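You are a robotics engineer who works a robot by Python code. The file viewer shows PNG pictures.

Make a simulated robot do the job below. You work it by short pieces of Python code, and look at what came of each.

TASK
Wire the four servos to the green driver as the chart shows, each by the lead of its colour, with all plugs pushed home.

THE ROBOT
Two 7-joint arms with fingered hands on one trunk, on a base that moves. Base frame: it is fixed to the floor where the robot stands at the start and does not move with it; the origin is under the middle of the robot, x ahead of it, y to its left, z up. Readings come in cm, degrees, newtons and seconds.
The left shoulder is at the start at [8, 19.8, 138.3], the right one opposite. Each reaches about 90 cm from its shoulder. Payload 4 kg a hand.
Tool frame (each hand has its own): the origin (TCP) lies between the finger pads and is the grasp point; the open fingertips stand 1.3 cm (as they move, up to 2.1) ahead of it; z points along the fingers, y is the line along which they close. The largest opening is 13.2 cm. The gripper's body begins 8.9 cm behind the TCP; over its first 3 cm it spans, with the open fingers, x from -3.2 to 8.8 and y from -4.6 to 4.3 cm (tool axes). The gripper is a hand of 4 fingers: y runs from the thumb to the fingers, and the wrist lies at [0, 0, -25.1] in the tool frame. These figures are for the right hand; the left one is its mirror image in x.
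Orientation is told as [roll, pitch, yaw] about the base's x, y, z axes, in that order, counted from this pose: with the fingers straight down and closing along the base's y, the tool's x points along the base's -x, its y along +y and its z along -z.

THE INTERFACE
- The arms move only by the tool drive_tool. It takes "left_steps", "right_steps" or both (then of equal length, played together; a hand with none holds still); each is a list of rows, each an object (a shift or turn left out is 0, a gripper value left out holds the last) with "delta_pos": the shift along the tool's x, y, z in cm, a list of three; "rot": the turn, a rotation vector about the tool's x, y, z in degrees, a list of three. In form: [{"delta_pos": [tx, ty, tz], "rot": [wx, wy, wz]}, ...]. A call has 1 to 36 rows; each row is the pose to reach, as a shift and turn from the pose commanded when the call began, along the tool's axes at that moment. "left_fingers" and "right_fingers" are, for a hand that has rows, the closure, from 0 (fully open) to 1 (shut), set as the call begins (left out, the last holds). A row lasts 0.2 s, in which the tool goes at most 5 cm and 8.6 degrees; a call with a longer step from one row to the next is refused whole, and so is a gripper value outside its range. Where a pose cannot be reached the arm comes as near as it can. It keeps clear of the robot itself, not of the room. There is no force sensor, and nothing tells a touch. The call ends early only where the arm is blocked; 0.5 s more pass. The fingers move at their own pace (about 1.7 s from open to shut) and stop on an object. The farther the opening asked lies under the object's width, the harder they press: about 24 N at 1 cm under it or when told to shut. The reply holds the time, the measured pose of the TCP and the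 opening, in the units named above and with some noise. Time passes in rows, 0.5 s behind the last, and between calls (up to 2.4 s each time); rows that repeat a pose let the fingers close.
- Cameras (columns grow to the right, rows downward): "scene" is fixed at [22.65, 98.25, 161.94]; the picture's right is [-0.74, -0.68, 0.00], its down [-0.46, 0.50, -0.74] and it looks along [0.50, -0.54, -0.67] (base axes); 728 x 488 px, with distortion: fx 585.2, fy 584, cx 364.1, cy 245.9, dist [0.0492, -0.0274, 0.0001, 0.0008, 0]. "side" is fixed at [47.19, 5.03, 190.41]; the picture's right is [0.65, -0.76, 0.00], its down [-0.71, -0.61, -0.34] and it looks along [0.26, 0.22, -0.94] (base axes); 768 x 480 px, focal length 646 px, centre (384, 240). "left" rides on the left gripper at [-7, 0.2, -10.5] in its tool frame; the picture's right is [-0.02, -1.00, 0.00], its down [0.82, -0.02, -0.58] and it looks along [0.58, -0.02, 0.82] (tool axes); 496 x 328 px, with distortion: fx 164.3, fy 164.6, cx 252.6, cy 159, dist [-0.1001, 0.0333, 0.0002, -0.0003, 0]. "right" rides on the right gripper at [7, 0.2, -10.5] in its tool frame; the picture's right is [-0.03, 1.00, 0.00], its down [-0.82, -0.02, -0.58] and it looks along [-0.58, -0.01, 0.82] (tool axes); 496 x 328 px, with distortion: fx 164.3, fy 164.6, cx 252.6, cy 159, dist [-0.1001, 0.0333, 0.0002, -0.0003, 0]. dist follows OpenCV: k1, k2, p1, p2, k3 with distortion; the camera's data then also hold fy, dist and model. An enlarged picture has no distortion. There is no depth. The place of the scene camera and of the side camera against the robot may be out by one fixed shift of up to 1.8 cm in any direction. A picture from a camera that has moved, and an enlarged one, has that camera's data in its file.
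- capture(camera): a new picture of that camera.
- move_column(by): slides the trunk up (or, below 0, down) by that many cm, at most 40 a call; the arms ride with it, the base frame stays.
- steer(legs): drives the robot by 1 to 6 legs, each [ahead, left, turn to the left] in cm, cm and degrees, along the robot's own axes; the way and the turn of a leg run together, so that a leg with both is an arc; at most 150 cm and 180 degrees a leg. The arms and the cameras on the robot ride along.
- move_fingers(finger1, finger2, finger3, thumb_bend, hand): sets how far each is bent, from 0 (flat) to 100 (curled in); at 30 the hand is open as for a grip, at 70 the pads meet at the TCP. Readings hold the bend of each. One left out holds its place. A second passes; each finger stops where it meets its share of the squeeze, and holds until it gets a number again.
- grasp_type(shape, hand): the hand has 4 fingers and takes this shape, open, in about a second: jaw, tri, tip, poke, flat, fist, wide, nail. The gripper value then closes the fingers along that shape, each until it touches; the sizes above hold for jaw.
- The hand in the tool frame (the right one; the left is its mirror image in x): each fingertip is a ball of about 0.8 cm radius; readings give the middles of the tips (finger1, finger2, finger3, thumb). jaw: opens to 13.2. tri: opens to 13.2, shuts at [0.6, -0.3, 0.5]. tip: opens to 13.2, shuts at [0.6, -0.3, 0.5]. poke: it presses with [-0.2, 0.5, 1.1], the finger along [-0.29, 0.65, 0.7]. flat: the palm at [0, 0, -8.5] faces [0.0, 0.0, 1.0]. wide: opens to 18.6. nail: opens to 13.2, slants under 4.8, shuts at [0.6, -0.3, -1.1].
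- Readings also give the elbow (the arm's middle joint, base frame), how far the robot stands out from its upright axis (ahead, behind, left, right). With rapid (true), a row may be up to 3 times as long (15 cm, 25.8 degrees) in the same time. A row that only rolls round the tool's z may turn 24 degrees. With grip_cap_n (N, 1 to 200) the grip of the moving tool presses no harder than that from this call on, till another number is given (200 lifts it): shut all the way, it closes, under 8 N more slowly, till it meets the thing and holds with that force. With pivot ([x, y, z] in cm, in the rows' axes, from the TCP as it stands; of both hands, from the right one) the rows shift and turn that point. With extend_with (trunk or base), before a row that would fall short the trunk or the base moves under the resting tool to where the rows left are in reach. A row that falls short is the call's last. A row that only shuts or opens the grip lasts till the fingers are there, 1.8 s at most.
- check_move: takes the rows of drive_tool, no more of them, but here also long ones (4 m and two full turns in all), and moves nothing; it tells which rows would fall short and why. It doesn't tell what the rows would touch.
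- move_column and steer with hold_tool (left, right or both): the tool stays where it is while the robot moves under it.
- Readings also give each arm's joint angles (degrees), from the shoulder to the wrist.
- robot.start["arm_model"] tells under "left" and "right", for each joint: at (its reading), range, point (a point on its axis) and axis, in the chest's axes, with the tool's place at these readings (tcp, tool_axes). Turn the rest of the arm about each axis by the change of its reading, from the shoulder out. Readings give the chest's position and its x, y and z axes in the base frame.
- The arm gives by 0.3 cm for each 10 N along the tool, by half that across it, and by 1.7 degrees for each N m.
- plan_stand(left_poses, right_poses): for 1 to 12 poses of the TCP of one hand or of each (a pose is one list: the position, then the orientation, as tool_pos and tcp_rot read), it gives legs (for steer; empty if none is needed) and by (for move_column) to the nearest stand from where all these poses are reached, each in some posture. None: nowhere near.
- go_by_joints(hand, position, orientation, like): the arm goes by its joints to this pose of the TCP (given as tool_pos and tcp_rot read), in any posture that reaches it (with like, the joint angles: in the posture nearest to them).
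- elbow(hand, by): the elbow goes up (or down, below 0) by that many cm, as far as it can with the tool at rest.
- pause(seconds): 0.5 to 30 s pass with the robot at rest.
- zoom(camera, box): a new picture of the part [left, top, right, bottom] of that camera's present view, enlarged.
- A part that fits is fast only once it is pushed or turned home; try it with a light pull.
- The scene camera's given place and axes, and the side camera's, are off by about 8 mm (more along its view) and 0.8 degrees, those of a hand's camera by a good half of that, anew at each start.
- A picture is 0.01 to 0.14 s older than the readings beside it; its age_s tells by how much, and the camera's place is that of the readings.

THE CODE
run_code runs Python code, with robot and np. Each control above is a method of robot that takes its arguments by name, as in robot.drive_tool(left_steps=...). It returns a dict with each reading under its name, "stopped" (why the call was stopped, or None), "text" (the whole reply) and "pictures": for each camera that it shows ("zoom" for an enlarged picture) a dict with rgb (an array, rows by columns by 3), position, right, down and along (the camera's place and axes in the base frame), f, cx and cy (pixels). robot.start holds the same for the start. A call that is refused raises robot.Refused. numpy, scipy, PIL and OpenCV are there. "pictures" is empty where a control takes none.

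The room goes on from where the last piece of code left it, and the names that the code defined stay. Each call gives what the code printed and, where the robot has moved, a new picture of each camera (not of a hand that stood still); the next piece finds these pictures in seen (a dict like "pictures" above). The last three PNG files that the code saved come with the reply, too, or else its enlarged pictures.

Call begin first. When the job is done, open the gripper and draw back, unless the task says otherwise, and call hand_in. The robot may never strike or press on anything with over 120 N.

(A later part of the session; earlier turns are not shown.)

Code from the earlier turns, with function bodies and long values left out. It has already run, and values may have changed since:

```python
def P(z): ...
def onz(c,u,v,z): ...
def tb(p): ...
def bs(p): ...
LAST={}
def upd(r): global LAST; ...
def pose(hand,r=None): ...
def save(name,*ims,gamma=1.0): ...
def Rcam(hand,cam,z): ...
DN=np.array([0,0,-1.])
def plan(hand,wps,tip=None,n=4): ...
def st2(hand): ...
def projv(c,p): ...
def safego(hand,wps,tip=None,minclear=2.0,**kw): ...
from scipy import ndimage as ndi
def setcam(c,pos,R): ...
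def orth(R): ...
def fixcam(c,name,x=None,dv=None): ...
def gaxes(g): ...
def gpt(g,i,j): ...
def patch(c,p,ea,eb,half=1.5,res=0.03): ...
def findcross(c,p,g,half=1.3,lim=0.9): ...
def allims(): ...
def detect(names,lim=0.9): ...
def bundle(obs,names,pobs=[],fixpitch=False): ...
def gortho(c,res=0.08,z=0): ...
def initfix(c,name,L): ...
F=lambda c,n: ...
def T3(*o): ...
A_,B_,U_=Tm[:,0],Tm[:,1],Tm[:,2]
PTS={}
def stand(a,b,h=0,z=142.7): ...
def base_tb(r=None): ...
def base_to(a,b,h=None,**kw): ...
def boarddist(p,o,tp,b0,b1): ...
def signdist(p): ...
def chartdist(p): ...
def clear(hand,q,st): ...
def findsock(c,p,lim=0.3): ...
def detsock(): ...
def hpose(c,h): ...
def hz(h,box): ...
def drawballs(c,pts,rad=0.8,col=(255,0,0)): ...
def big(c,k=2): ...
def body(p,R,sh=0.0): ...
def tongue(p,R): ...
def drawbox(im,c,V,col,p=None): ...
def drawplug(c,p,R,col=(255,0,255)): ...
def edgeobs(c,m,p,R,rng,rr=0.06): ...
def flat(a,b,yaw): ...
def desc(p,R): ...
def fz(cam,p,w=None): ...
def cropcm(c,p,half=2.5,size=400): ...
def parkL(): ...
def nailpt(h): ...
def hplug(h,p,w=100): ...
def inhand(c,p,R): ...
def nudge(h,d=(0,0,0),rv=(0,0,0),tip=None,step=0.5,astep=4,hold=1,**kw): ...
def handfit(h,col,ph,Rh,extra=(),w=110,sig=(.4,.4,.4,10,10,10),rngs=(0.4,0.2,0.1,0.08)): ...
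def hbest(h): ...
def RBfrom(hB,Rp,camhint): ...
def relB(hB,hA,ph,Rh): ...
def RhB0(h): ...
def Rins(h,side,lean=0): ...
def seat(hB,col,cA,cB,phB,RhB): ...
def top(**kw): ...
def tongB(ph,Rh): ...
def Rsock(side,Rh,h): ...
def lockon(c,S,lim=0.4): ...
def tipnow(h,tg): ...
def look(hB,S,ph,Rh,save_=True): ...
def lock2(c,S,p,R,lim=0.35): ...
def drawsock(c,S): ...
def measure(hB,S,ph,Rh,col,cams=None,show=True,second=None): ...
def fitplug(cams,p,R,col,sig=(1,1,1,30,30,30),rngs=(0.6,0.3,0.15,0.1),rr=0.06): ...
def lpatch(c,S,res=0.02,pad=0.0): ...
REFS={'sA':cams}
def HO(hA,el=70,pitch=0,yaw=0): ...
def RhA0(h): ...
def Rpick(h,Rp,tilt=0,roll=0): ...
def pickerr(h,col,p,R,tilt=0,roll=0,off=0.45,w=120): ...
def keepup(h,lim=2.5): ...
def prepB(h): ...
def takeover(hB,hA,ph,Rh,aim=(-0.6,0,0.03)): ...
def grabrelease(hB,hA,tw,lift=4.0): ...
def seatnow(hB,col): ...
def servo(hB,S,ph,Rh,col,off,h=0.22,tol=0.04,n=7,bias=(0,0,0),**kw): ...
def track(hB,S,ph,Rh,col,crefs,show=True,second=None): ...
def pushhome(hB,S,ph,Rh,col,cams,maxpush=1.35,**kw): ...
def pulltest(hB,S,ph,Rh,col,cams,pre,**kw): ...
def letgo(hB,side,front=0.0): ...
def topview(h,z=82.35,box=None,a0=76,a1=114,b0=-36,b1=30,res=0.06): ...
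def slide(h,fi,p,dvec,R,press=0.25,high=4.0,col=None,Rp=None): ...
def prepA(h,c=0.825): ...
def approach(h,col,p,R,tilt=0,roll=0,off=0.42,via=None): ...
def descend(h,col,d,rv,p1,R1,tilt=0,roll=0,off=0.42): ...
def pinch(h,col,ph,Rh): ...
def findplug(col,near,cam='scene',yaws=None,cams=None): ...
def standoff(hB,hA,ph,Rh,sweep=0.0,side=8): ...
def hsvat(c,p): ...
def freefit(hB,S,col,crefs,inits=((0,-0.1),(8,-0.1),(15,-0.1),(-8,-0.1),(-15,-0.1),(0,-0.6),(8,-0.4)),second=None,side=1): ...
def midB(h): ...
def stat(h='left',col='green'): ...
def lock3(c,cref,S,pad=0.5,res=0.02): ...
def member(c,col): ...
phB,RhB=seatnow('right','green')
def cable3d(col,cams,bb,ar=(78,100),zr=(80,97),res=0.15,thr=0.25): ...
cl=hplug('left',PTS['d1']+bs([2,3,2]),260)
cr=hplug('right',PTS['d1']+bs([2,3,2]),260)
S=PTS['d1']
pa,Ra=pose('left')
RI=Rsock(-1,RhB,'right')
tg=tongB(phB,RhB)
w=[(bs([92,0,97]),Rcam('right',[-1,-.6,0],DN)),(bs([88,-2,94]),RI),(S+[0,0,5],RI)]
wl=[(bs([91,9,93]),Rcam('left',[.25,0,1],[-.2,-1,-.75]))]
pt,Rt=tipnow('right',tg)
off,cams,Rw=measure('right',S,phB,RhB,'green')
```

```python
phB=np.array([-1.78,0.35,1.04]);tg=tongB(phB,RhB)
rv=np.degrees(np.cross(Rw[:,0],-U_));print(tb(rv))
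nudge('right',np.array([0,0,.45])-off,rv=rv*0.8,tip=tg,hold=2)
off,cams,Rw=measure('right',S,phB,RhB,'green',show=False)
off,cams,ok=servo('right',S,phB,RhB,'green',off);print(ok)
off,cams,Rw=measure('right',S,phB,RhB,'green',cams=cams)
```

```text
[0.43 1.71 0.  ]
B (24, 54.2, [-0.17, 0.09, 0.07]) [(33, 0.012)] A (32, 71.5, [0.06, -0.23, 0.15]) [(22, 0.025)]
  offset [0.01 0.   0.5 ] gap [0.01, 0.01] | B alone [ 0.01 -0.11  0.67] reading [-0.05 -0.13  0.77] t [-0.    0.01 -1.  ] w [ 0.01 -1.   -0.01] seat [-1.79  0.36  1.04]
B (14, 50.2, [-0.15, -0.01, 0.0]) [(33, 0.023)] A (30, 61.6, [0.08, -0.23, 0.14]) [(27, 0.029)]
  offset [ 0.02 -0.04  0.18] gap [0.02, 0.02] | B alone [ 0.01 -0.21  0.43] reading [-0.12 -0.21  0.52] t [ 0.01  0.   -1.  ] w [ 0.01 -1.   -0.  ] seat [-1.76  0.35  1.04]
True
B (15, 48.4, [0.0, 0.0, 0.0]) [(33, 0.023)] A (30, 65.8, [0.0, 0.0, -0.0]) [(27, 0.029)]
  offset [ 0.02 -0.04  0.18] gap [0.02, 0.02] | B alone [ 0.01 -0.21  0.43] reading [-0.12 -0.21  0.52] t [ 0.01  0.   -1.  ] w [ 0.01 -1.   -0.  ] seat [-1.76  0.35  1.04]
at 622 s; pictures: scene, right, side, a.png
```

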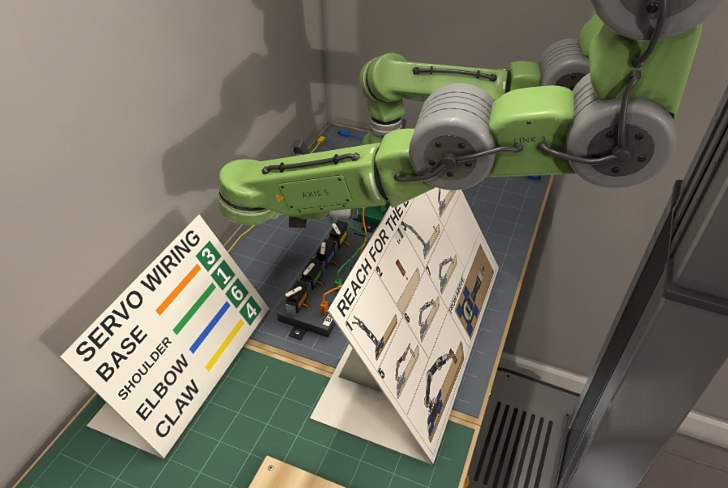

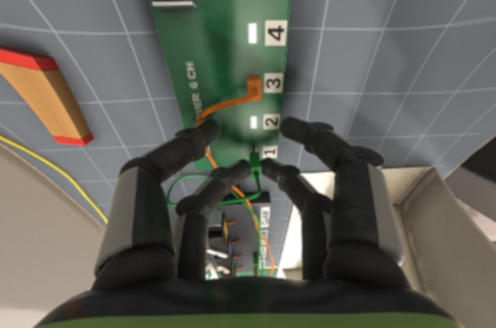

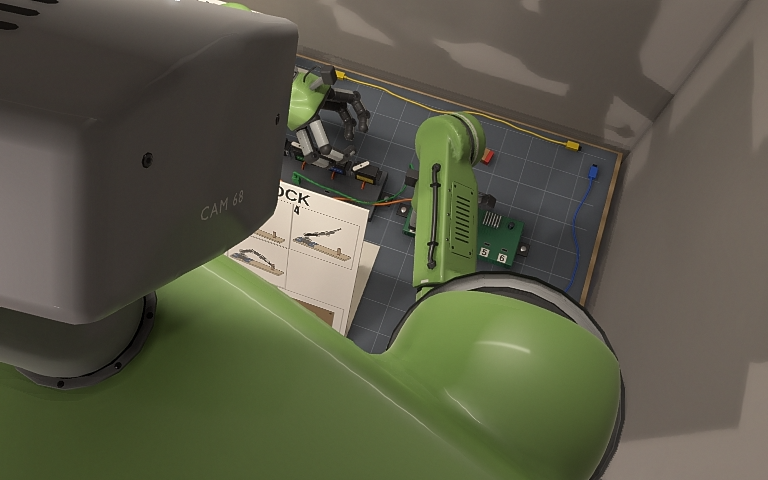

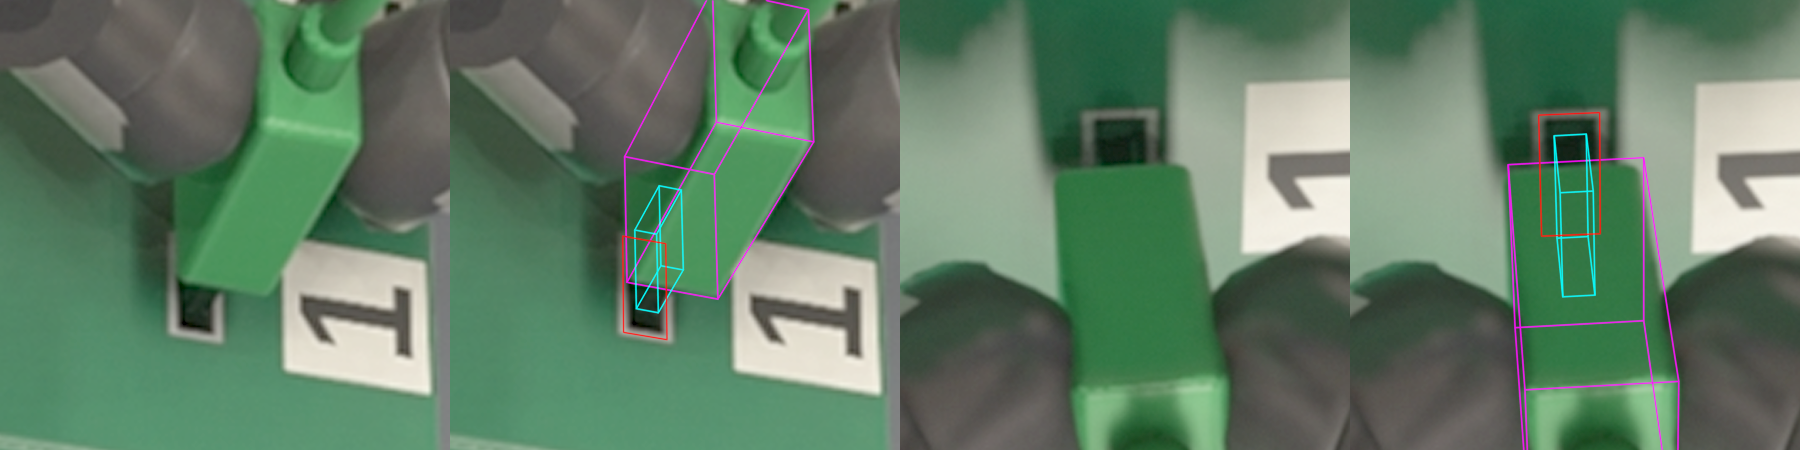

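```python
nudge('right',np.array([0,0,-0.25])-off*[.5,.5,1],step=.15,hold=2)
o,tt,sp=track('right',S,phB,RhB,'green',cams);print(LAST['right_fingertips'])
```

```text
tongue [ 0.03 -0.05 -0.1 ] 0.02 t [ 0.02  0.01 -1.  ] | reading [ 0.04 -0.15  0.02] seat [-1.78  0.39  1.05] locks 0.045 0.053 [(24, 0.028)] [(33, 0.012)] sign 6.5
[[1.85, 2.98, 0.56], [-1.76, 1.3, 0.7], [-1.76, -0.69, 0.51], [1.82, -3.03, 0.6]]
at 624 s; pictures: scene, side, a.png
```

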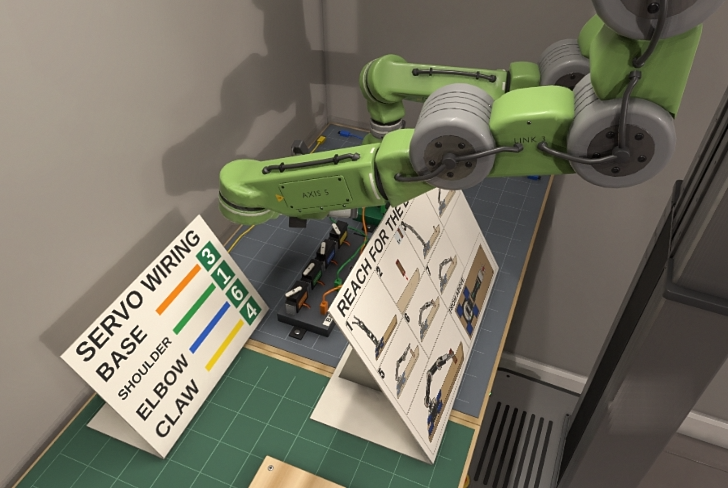

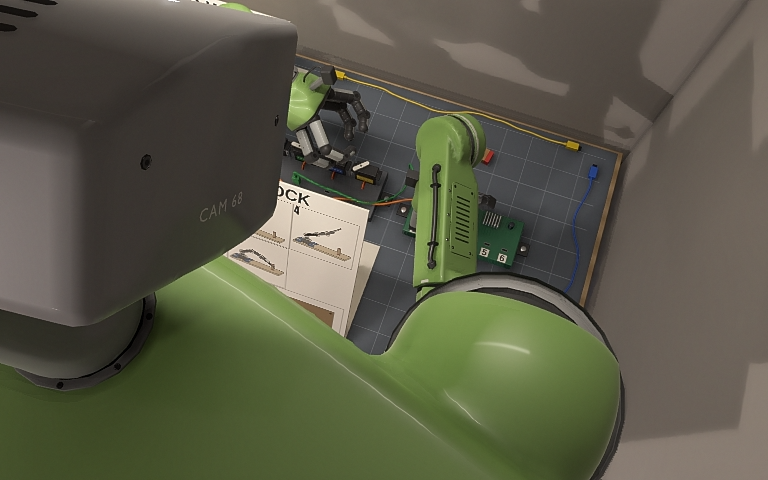

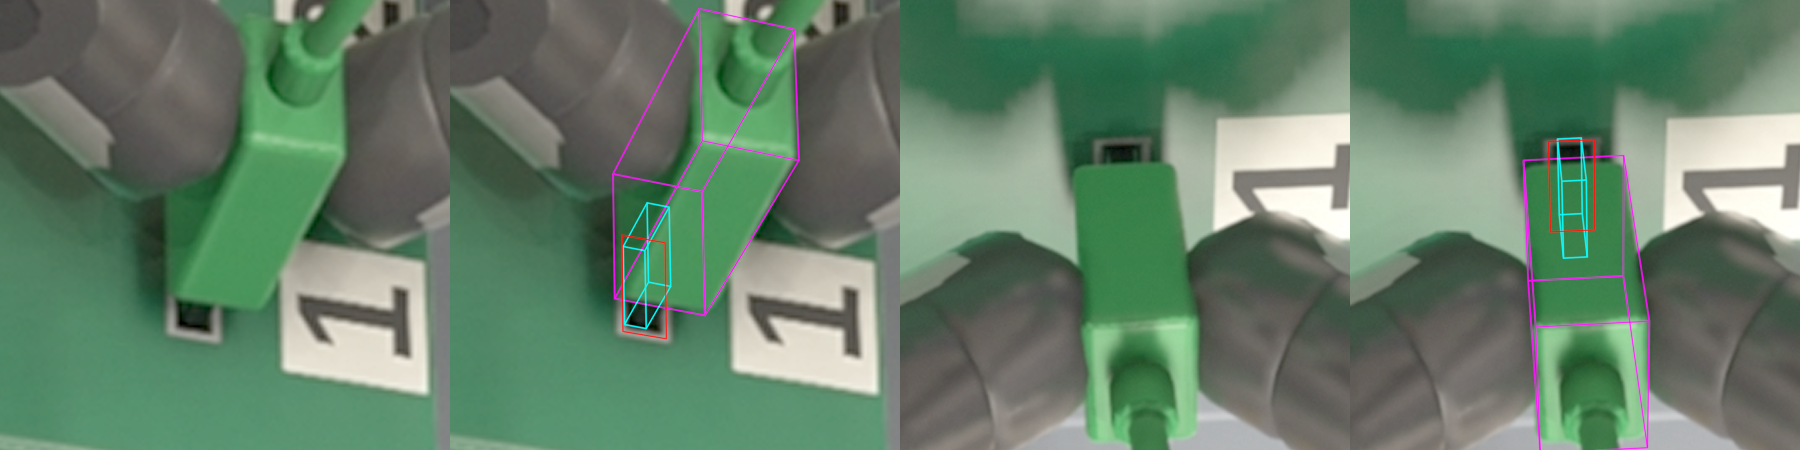

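```python
def push2(h,col,maxpush=1.3,extra=0.25,prev=None):
    tot=0;home=0
    o,Rw,sp,sR=stat(h,col);z0=o[2]
    while tot<maxpush:
        t=tb(Rw[:,0]);lat=np.clip((t[0]*2.3-tb(o)[0]*0.5)*0.7,-0.12,0.12);lb=np.clip(t[1]*2.3*0.4,-0.06,0.06)
        dz=extra if o[2]<-0.58 else 0.28;home+=o[2]<-0.58
        keepup(h,1.2);nudge(h,bs([lat,lb,-dz]),step=0.1,hold=2);tot+=dz
        o,Rw,sp,sR=stat(h,col)
        if home: break
        if tot>0.55 and o[2]>-0.15: print('not going in');break
        if abs(tb(Rw[:,0])[0])>0.12: print('tilting');break
    return o,tot-(z0-o[2])
o,pre=push2('right','green');print(tb(o),pre)
```

```text
tongue [ 0.04 -0.02 -0.13] t [ 0.02  0.   -1.  ] w [ 0.01 -1.   -0.  ] [(26, 0.033), (33, 0.01)] seat [-1.94  0.4   1.3 ] t in hand [ 0.03 -0.06  1.  ] (0.045, [0.07, -0.23, 0.15]) (0.052, [-0.1, 0.05, 0.04])
   tips [[-1.76, 1.3, 0.7], [-1.76, -0.69, 0.51], [1.82, -3.03, 0.6]] [58.0, 66.0, 71.0, 57.0] tcp [87.28 -5.84 85.08] z [-0.04  0.03 -1.  ] sign 6.5
tongue [ 0.01 -0.05 -0.25] t [ 0.04  0.01 -1.  ] w [ 0.02 -1.   -0.01] [(24, 0.017), (34, 0.012)] seat [-1.92  0.4   1.17] t in hand [ 0.03 -0.08  1.  ] (0.05, [0.07, -0.22, 0.14]) (0.08, [-0.2, 0.05, 0.04])
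   tips [[-1.76, 1.3, 0.7], [-1.79, -0.59, 0.46], [1.82, -3.03, 0.6]] [58.0, 66.0, 71.0, 57.0] tcp [87.17 -5.93 84.98] z [-0.04  0.03 -1.  ] sign 6.5
tongue [ 0.05 -0.03 -0.34] t [-0.    0.02 -1.  ] w [-0.   -1.   -0.02] [(25, 0.018), (33, 0.011)] seat [-1.89  0.45  1.12] t in hand [ 0.01 -0.04  1.  ] (0.052, [0.07, -0.22, 0.14]) (0.07, [-0.04, 0.05, 0.04])
   tips [[-1.77, 1.42, 0.71], [-1.79, -0.59, 0.46], [1.82, -3.03, 0.6]] [58.0, 66.0, 71.0, 57.0] tcp [87.37 -6.01 84.66] z [-0.04  0.03 -1.  ] sign 6.4
tongue [ 0.01 -0.01 -0.61] t [ 0.01  0.02 -1.  ] w [ 0.01 -1.   -0.02] [(27, 0.013), (32, 0.008)] seat [-1.88  0.44  1.1 ] t in hand [ 0.01 -0.05  1.  ] (0.062, [0.07, -0.23, 0.15]) (0.122, [-0.04, 0.05, 0.04])
   tips [[-1.77, 1.42, 0.71], [-1.79, -0.59, 0.46], [1.82, -3.03, 0.6]] [58.0, 66.0, 71.0, 57.0] tcp [87.27 -5.97 84.57] z [-0.04  0.03 -1.  ] sign 6.3
tongue [ 0.   -0.01 -0.69] t [ 0.  0. -1.] w [ 0. -1. -0.] [(27, 0.014), (33, 0.009)] seat [-1.8   0.51  0.95] t in hand [ 0.03 -0.04  1.  ] (0.081, [0.07, -0.23, 0.15]) (0.131, [-0.1, -0.04, -0.03])
   tips [[-1.77, 1.42, 0.71], [-1.74, -0.52, 0.4], [1.82, -3.03, 0.6]] [58.0, 66.0, 71.0, 57.0] tcp [87.42 -5.89 84.25] z [-0.04  0.03 -1.  ] sign 6.3
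[ 0.   -0.01 -0.69] 0.5323845712177582
at 628 s; pictures: scene, right, side, a.png
```

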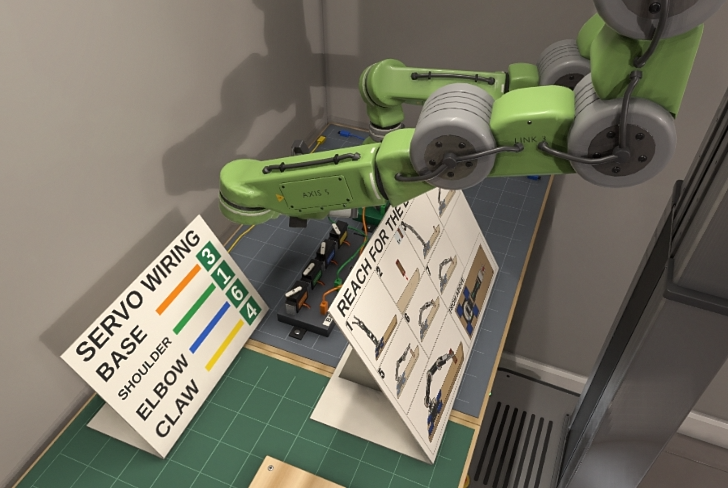

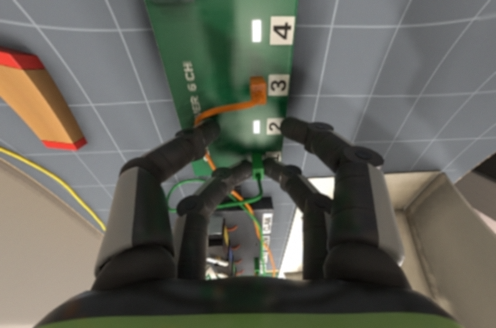

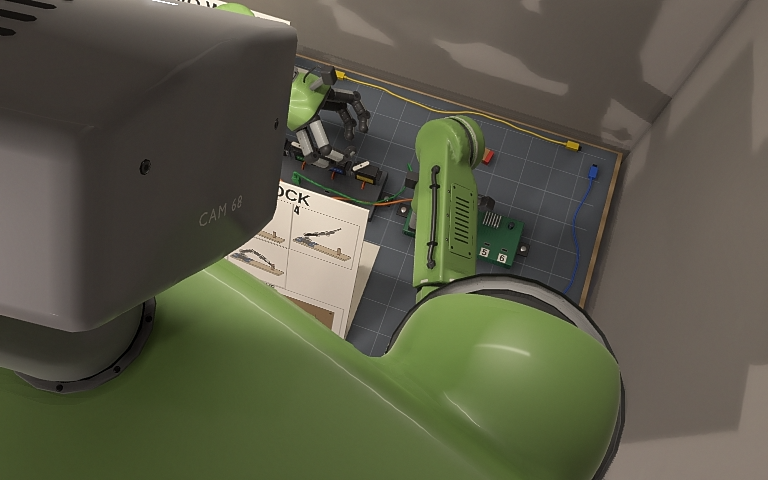

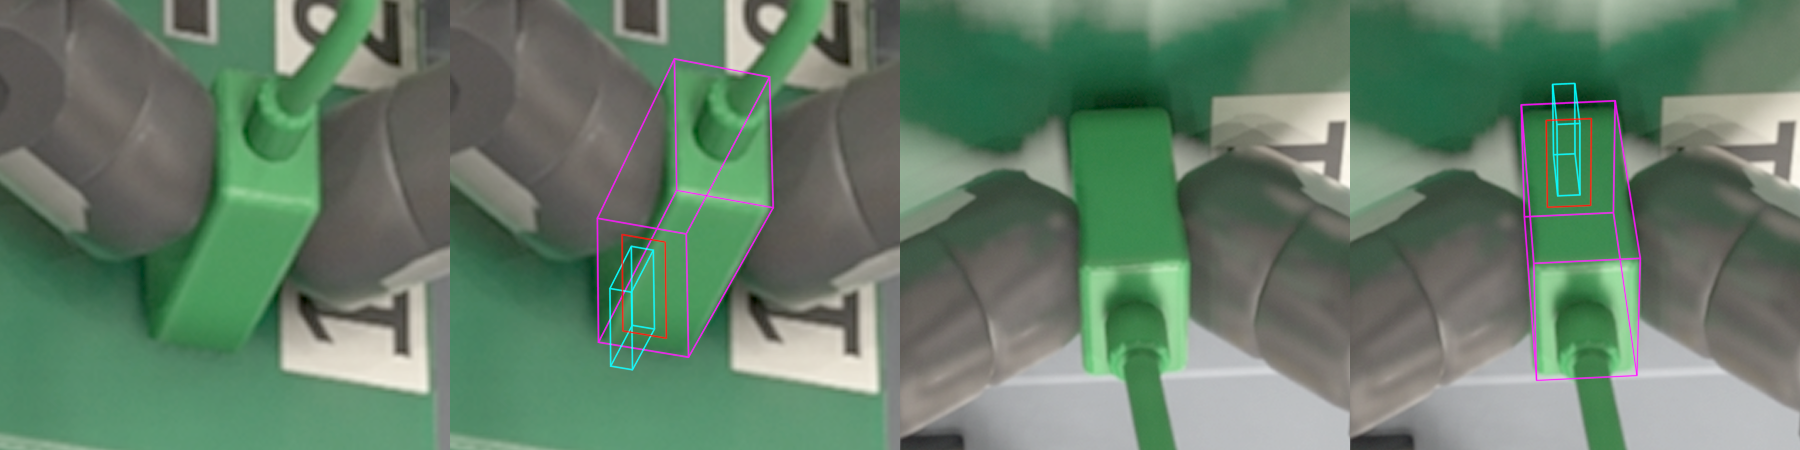

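```python
nudge('right',[0,0,pre],step=0.15,hold=2);o,Rw,sp,sR=stat('right','green')
nudge('right',[0,0,0.3],step=0.1,hold=2);o,Rw,sp,sR=stat('right','green')
nudge('right',[0,0,0.15],step=0.1,hold=2);o,Rw,sp,sR=stat('right','green')
```

```text
tongue [ 0.02 -0.01 -0.64] t [ 0.01 -0.01 -1.  ] w [ 0.02 -1.    0.01] [(26, 0.014), (32, 0.012)] seat [-1.89  0.49  1.09] t in hand [ 0.04 -0.05  1.  ] (0.064, [0.07, -0.23, 0.15]) (0.132, [-0.16, 0.1, 0.08])
   tips [[-1.77, 1.42, 0.71], [-1.89, -0.62, 0.53], [1.82, -3.03, 0.6]] [58.0, 65.0, 71.0, 57.0] tcp [87.29 -5.79 84.5 ] z [-0.04  0.03 -1.  ] sign 6.4
tongue [ 0.01 -0.02 -0.67] t [ 0.02  0.01 -1.  ] w [ 0.02 -1.   -0.01] [(26, 0.009), (31, 0.013)] seat [-1.87  0.44  1.26] t in hand [ 0.02 -0.06  1.  ] (0.058, [0.07, -0.23, 0.15]) (0.119, [0.02, 0.0, -0.0])
   tips [[-1.77, 1.42, 0.71], [-1.89, -0.62, 0.53], [1.82, -3.03, 0.6]] [58.0, 65.0, 71.0, 57.0] tcp [87.24 -5.79 84.6 ] z [-0.04  0.03 -1.  ] sign 6.2
tongue [ 0.   -0.03 -0.66] t [ 0.03  0.03 -1.  ] w [ 0.04 -1.   -0.03] [(26, 0.012), (30, 0.016)] seat [-1.78  0.4   1.3 ] t in hand [-0.   -0.07  1.  ] (0.063, [0.07, -0.23, 0.15]) (0.106, [0.02, -0.03, -0.02])
   tips [[-1.77, 1.42, 0.71], [-1.81, -0.71, 0.4], [1.82, -3.03, 0.6]] [58.0, 66.0, 70.0, 57.0] tcp [87.26 -5.88 84.76] z [-0.04  0.03 -1.  ] sign 6.3
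at 631 s; pictures: scene, right, side, a.png
```

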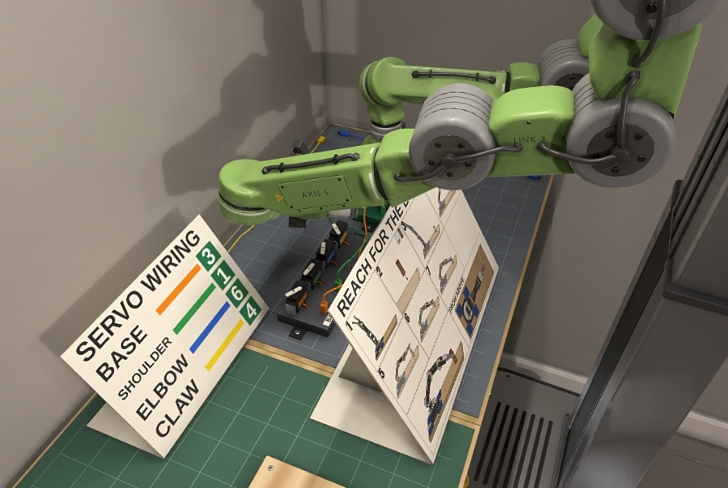

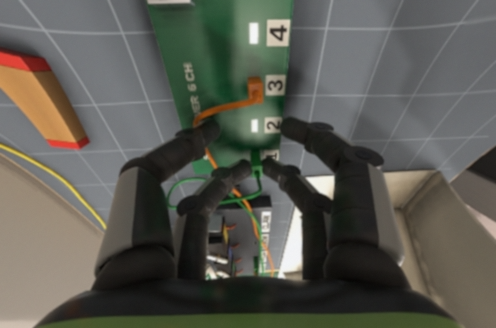

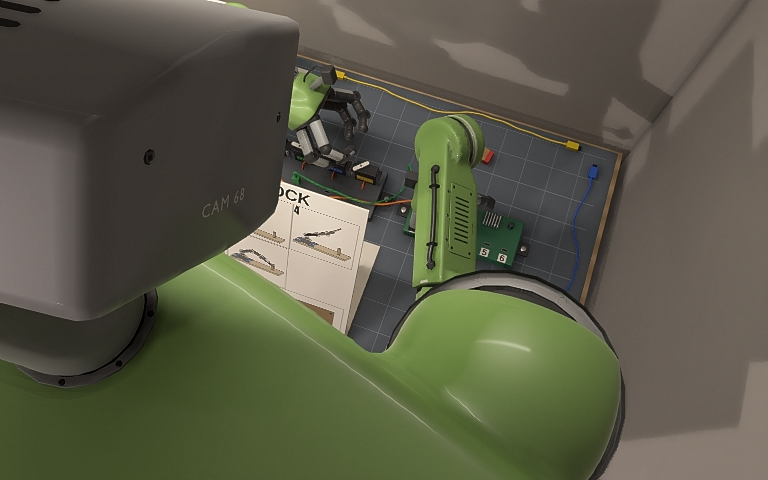

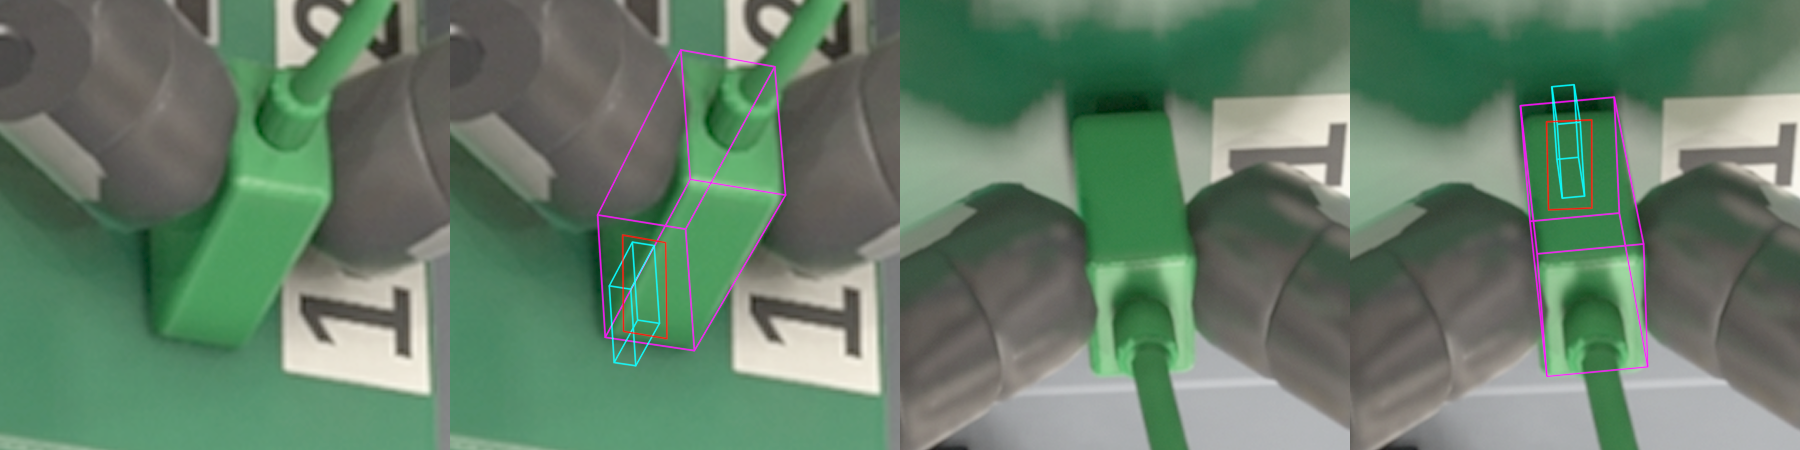

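```python
nudge('right',bs([0.03,0,-0.95]),step=0.12,hold=3);o,Rw,sp,sR=stat('right','green')
nudge('right',[0,0,0.35],step=0.15,hold=1)
REFS['d1']=cams
upd(robot.move_fingers(hand='right',finger2=62,finger3=65));o,Rw,sp,sR=stat('right','green')
letgo('right',-1)
c1=hplug('left',S+bs([0,0,1.5]),83)
save('b',cropcm(c1,S+[0,0,1],4,500)['rgb'],gamma=0.7)
```

```text
tongue [-0.01 -0.06 -0.73] t [ 0.03  0.02 -1.  ] w [ 0.02 -1.   -0.02] [(27, 0.011), (34, 0.012)] seat [-1.83  0.48  1.13] t in hand [ 0.02 -0.07  1.  ] (0.066, [0.07, -0.22, 0.14]) (0.139, [-0.04, -0.0, 0.0])
   tips [[-1.77, 1.42, 0.71], [-1.79, -0.59, 0.41], [1.82, -3.03, 0.6]] [58.0, 66.0, 71.0, 57.0] tcp [87.25 -5.83 84.38] z [-0.04  0.04 -1.  ] sign 6.4
tongue [ 0.02 -0.09 -0.76] t [ 0.02  0.   -1.  ] w [ 0.04 -1.   -0.  ] [(31, 0.015), (34, 0.009)] seat [-1.8   0.44  1.04] t in hand [ 0.03 -0.06  1.  ] (0.084, [0.07, -0.23, 0.15]) (0.15, [-0.12, -0.02, -0.01])
   tips [[-1.83, 2.02, 0.65], [-1.78, -1.66, 0.52], [1.82, -3.03, 0.6]] [57.0, 62.0, 65.0, 57.0] tcp [87.42 -5.97 84.32] z [-0.04  0.03 -1.  ] sign 6.3
[[1.8, 2.94, 0.61], [-1.79, 2.01, 0.5], [-1.76, -2.03, 0.54], [1.82, -3.03, 0.6]]
right tcp [87.18 -8.96 93.35] q [ -13.  -20.   53.   71.   52. -134. -120.] chest z 142.94 ('sign', (9.8, 'palm'))
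at 641 s; pictures: scene, right, side, a.png, b.png
```

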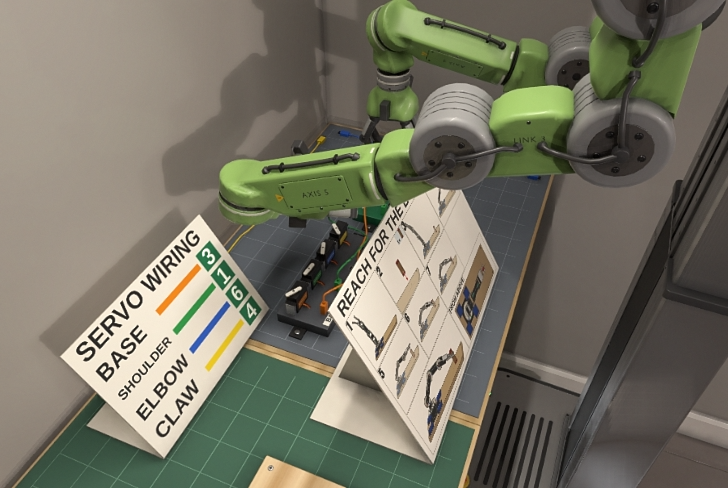

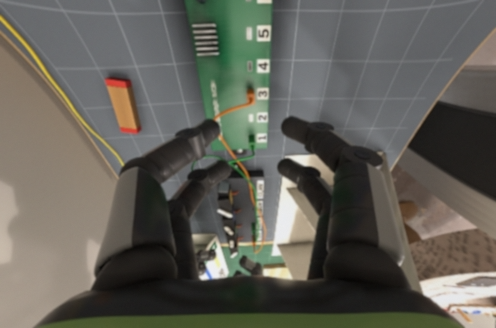

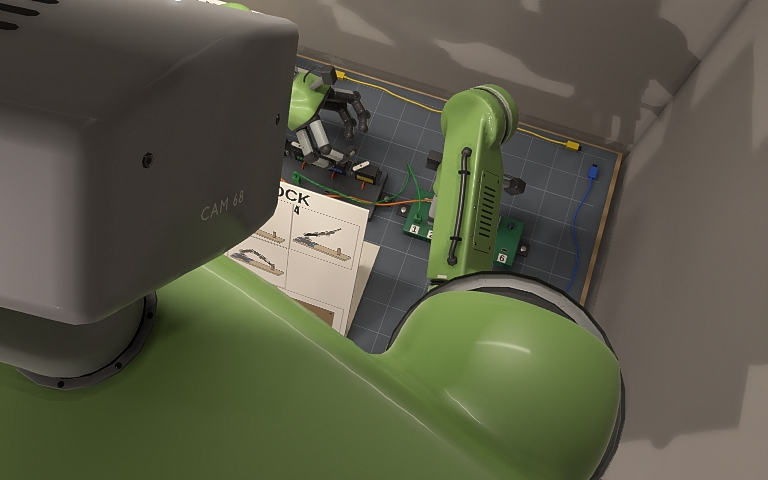

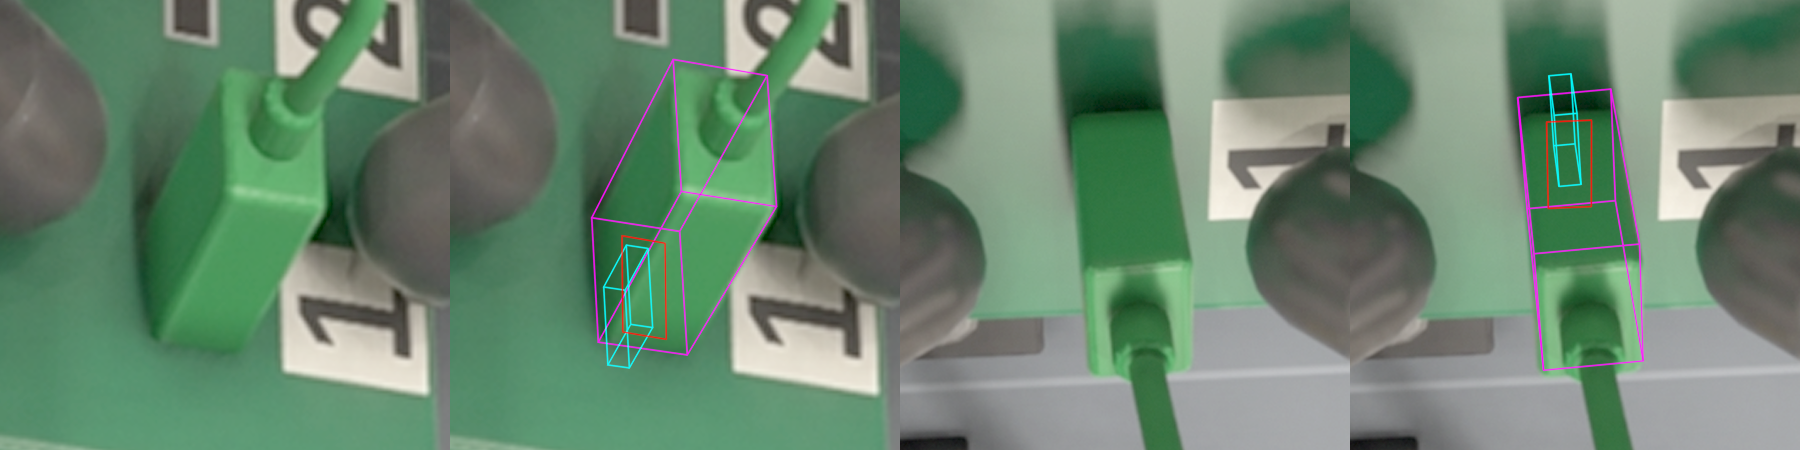

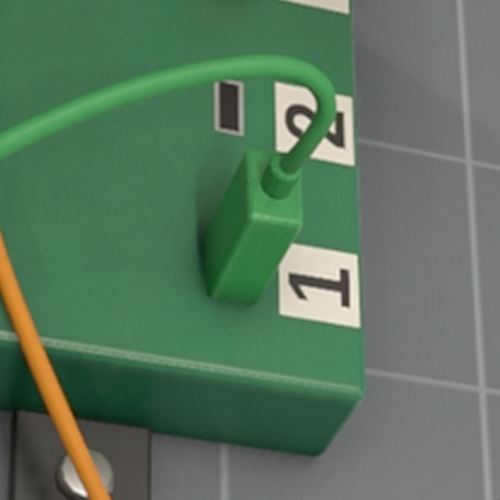

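```python
safego('right',[(bs([87,-14,101]),None),(bs([84,-18,101]),Rcam('right',[-1,0,0],DN))],step=3);st2('right')
wl=[(bs([94,10,100]),None),(bs([96,10,101]),Rcam('left',[1,-.3,0],[0,-.2,-1])),(bs([96,12,101]),Rcam('left',[0,-1,0],DN))]
safego('left',wl,step=3);top();keepup('left',4);st2('left')
upd(robot.grasp_type(shape='jaw',hand='right'))
cs=P(robot.zoom(camera='side',box=[270,50,650,330]))
c1=hz('right',[110,10,470,240]);c2=hz('left',[90,0,400,205])
save('a',big(cs,1.6)['rgb'],gamma=0.7);save('b',big(c1,1.8)['rgb'],big(c2,1.8)['rgb'],gamma=0.8)
```

```text
right tcp [ 84.   -17.76 100.98] q [  -0.  -45.   87.   64.   50. -135.  -40.] chest z 142.95 ('right', (13.4, 'knuckle'))
chest 140.86
left tcp [ 95.9   11.91 101.02] q [ -12.  -12.   85.   29.   46. -129.   60.] chest z 140.86 ('sign', (10.1, 'arm3'))
at 651 s; pictures: scene, right, left, side, a.png, b.png
```

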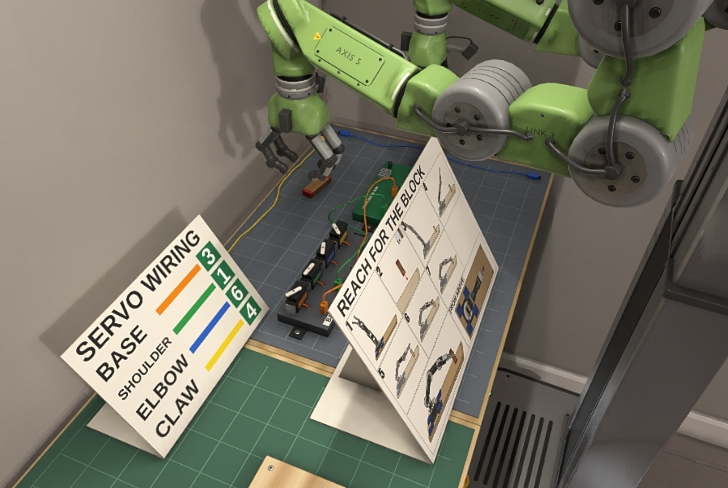

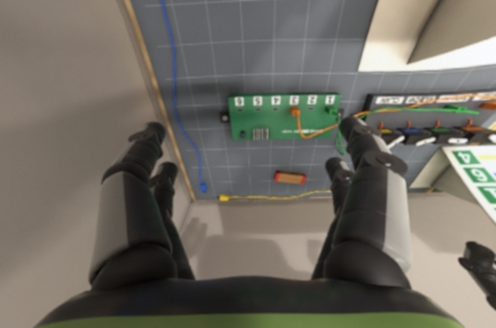

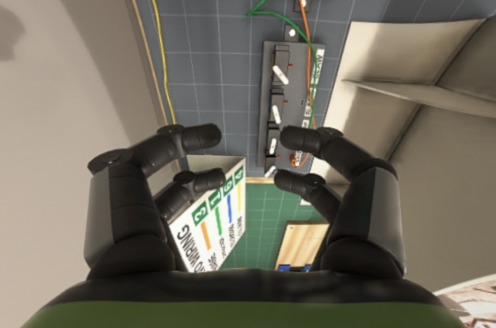

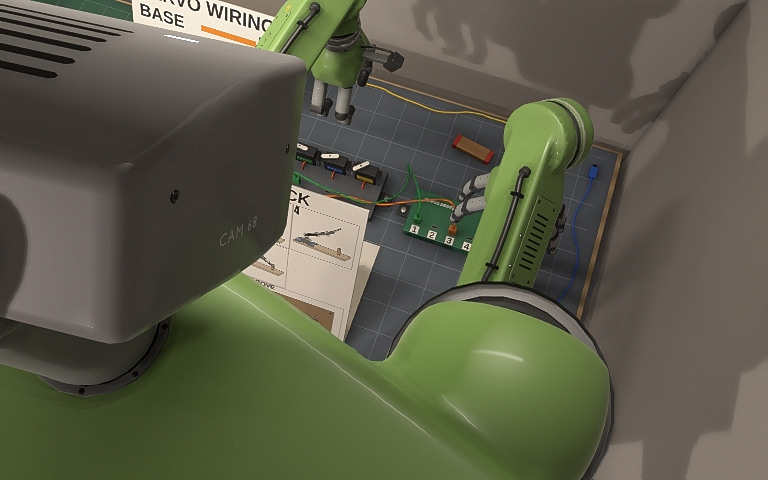

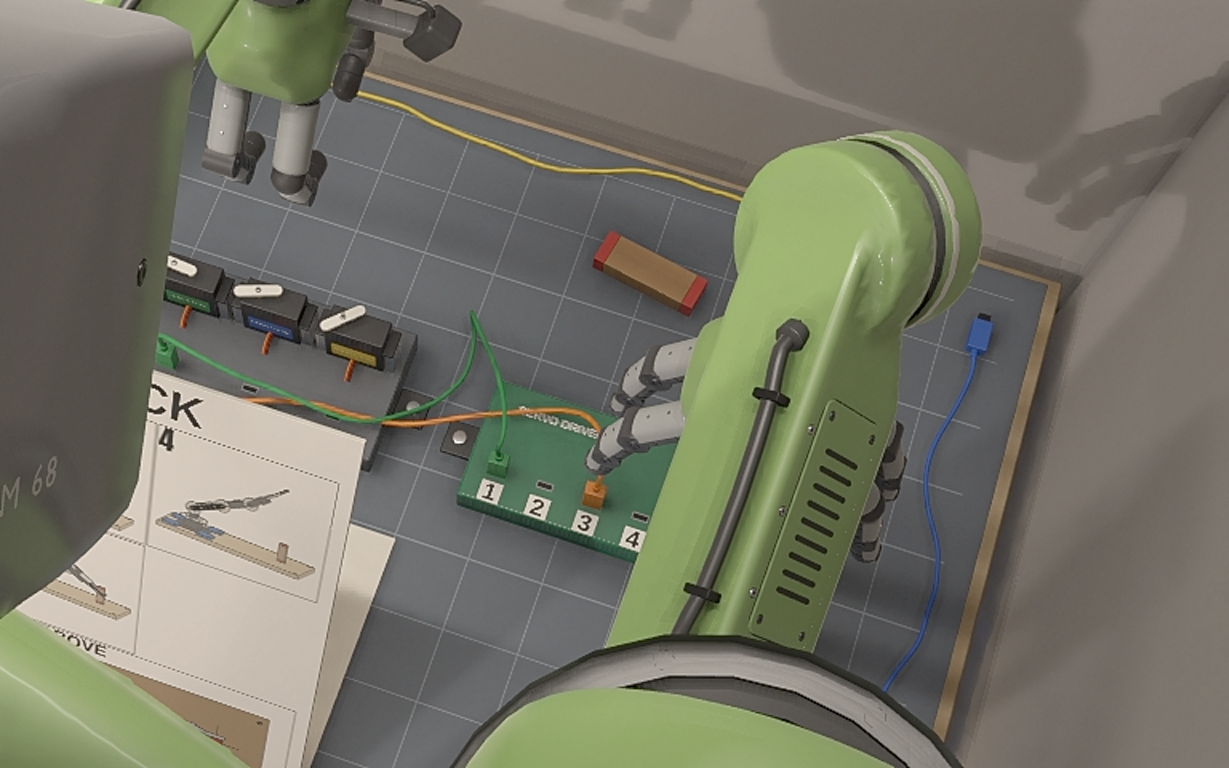

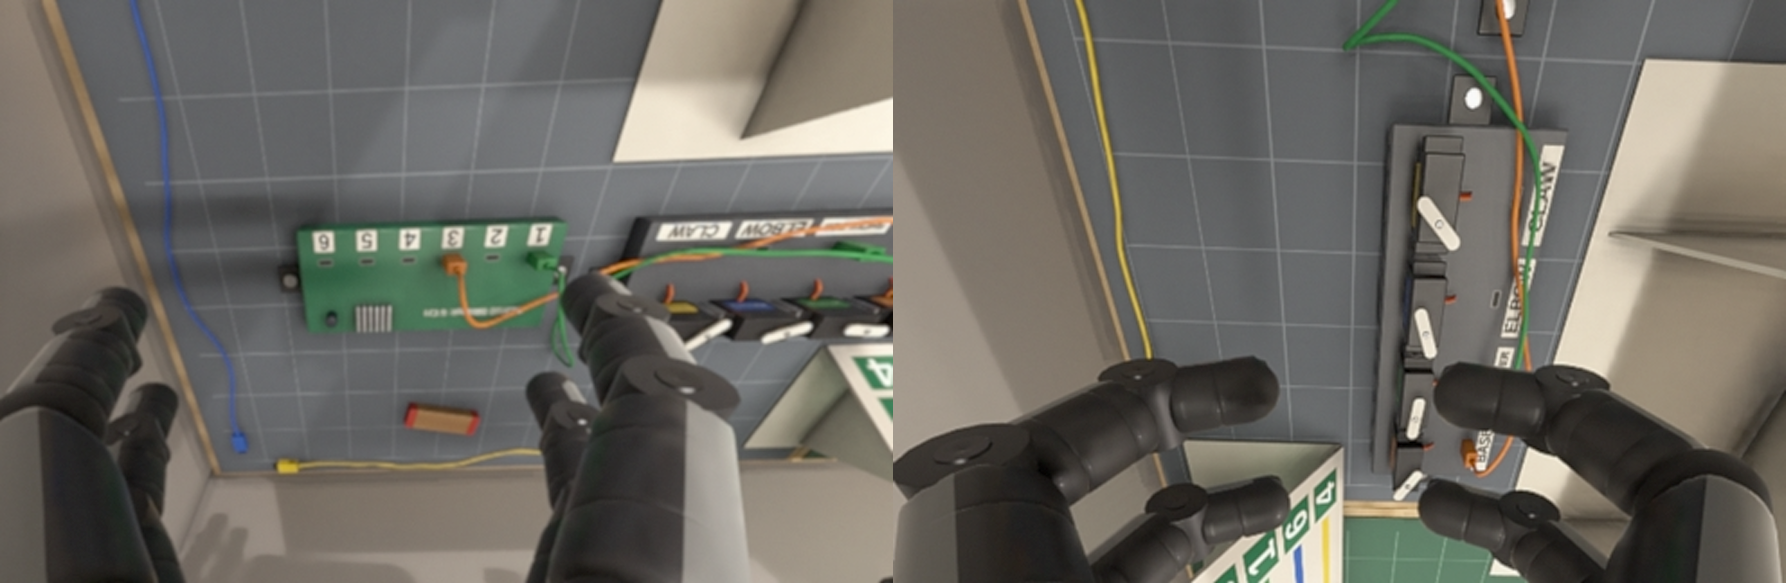

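```python
cl=hz('left',[230,0,380,100]);cl2=hz('left',[230,70,380,170]);cr=hplug('right',PTS['sD']+bs([0,3,1]),150);cs=fz('side',PTS['sD']+bs([2,2,1]))
cs=P(robot.zoom(camera='side',box=[285,140,435,234]));cs=fixcam(cs,'side')
save('a',cl['rgb'],cl2['rgb'],cr['rgb'],gamma=0.7);save('b',cs['rgb'],gamma=0.7)
o3=cable3d('orange',[cl,cr],np.arange(2,14.1,2),ar=(82,92),zr=(80,88))
g3=cable3d('green',[cl,cr],np.arange(2,14.1,2),ar=(82,92),zr=(80,88))
```

```text
orange [88.1  2.  82.5] miss 0.00
orange [87.5  4.  82.5] miss 0.00
orange [87.2  6.  83.2] miss 0.00
orange [86.9  8.  83.4] miss 0.00
orange [86.5 10.  83.5] miss 0.00
orange [85.8 12.  83.8] miss 0.00
orange [83.9 14.  87. ] miss 1.00
green [85.5  2.  87.3] miss 1.00
green [87.5  4.  83.2] miss 0.00
green [86.4  6.  84.1] miss 0.00
green [86.2  8.  84.6] miss 0.00
green [86.2 10.  85. ] miss 0.00
green [86.2 12.  84.4] miss 0.75
green [85.7 14.  86.8] miss 1.00
at 651 s; pictures: a.png, b.png
```

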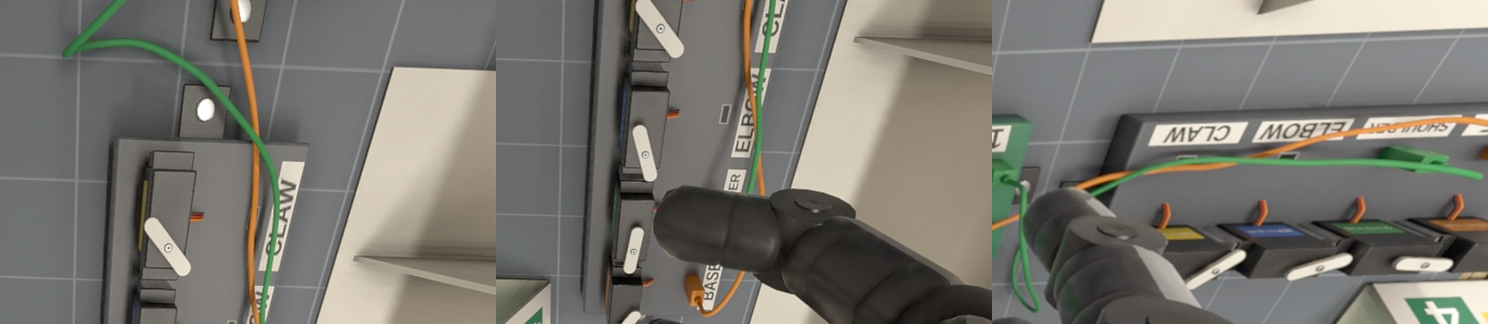

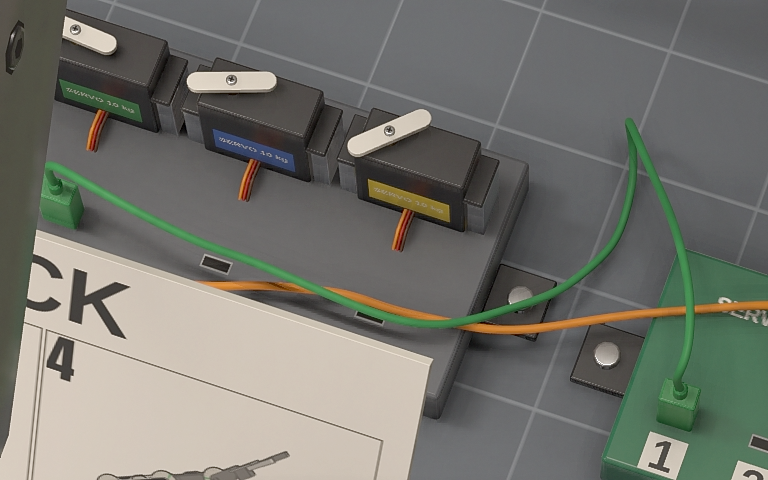

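```python
for nm,(u,v,z) in dict(frontright=(424,402,82.34),backright=(528,166,82.34),tabR1=(552,281,80.5),tabR2=(535,337,80.5),screw=(520,298,80.8),dtab1=(586,325,80.5),dtab2=(572,381,80.5),drvBL=(680,252,82.3),drvFL=(603,458,82.3),loop=(629,122,82),g1=(600,258,81.5),g2=(555,294,82),g3=(510,310,82.5),g4=(630,200,81.5),signcorner=(432,360,106.6)).items():
    print(nm,tb(onz(cs,u,v,z)).round(1))
cr2=hplug('right',bs([92,0,82]),100)
g3=cable3d('green',[cl,cs],[3,2,1,0,-1],ar=(86,99),zr=(80,85))
o3=cable3d('orange',[cl,cs],[3,2,1,0,-1],ar=(86,99),zr=(80,85))
```

```text
frontright [84.4  4.5 82.3]
backright [94.1  4.1 82.3]
tabR1 [90.9  2.1 80.5]
tabR2 [88.7  1.9 80.5]
screw [89.8  2.9 80.8]
dtab1 [89.7  0.4 80.5]
dtab2 [87.5  0.2 80.5]
drvBL [92.7 -2.  82.3]
drvFL [84.5 -2.  82.3]
loop [97.1  1.3 82. ]
g1 [91.9  0.6 81.5]
g2 [89.8  1.6 82. ]
g3 [88.5  2.8 82.5]
g4 [94.4  0.4 81.5]
signcorner [ 76.8   1.  106.6]
green [88.5  3.  82.6] miss 0.00
green [89.6  2.  81.9] miss 0.00
green [91.3  1.  81.3] miss 0.00
green [95.  -0.  83.9] miss 0.00
green [94.6 -1.  80.6] miss 0.00
orange [87.7  3.  82.6] miss 0.00
orange [88.1  2.  82.5] miss 0.00
orange [88.6  1.  82.5] miss 0.00
orange [89.1 -0.  82.6] miss 0.00
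orange [89.6 -1.  81.8] miss 0.27
at 651 s; pictures: 964_zoom.png
```

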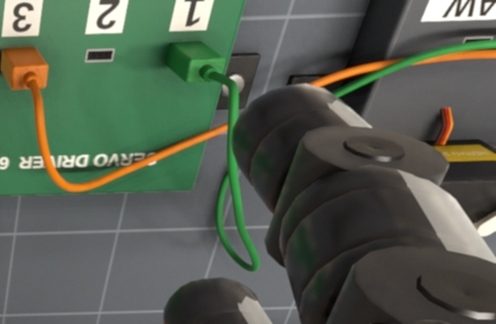

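```python
safego('left',[(bs([96,20,106]),None)],step=3);keepup('left',4)
prepB('right')
RS=Rcam('right',[0,1,0.5],[0,0.5,-0.866]);tip=np.array(LAST['right_fingertips'][1],float)
w=[(bs([88,-14,101]),Rcam('right',[-.3,1,0],DN)),(bs([91.6,0,94]),RS),(bs([91.6,2.9,86.5]),RS)]
plan('right',w+[(bs([91.6,2.9,82.1]),RS),(bs([81.3,2.9,82.1]),RS)],tip=tip)
safego('right',w,tip=tip,step=2.5,hold=1);st2('right');st2('left')
pb,Rb=hbest('right');print([tb(pb+Rb@np.array(f)).round(1) for f in LAST['right_fingertips']])
```

```text
[[1.81, -1.98, -2.81], [-1.81, 2.95, 0.54], [-1.8, -2.8, 0.54], [1.83, -4.82, 0.51]]
   [  -1.  -48.   95.   60.   51. -136.  -40.] 0.0 ('right', (13.7, 'knuckle'))
   [  -8.  -46.   95.   58.   52. -137.   42.] 0.0 ('sign', (8.7, 'cam'))
   [ -10.  -34.   95.   26.   61. -101.   37.] 0.0 ('sign', (7.5, 'knuckle'))
   [-15. -24.  93.   2.  54. -80.  24.] 0.01 ('sign', (8.0, 'palm'))
   [-15. -18.  82.   2.  54. -74.  19.] 0.0 ('sign', (7.5, 'arm4'))
   [-19. -50.  95.  21.  53. -72.  22.] 0.0 ('sign', (2.8, 'palm'))
right tcp [88.7   4.12 87.98] q [-14. -24.  69.  40.  58. -95.  37.] chest z 140.91 ('sign', (7.9, 'arm4'))
left tcp [ 96.13  20.12 105.99] q [  -2.  -14.   94.   28.   52. -138.   56.] chest z 140.91 ('chart', (13.1, 'knuckle'))
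[array([86.6,  4.2, 91.5]), array([91.5,  2.9, 86.6]), array([85.8,  2.9, 86.6]), array([84.9,  5.8, 88.8])]
at 663 s; pictures: scene, right, left, side
```

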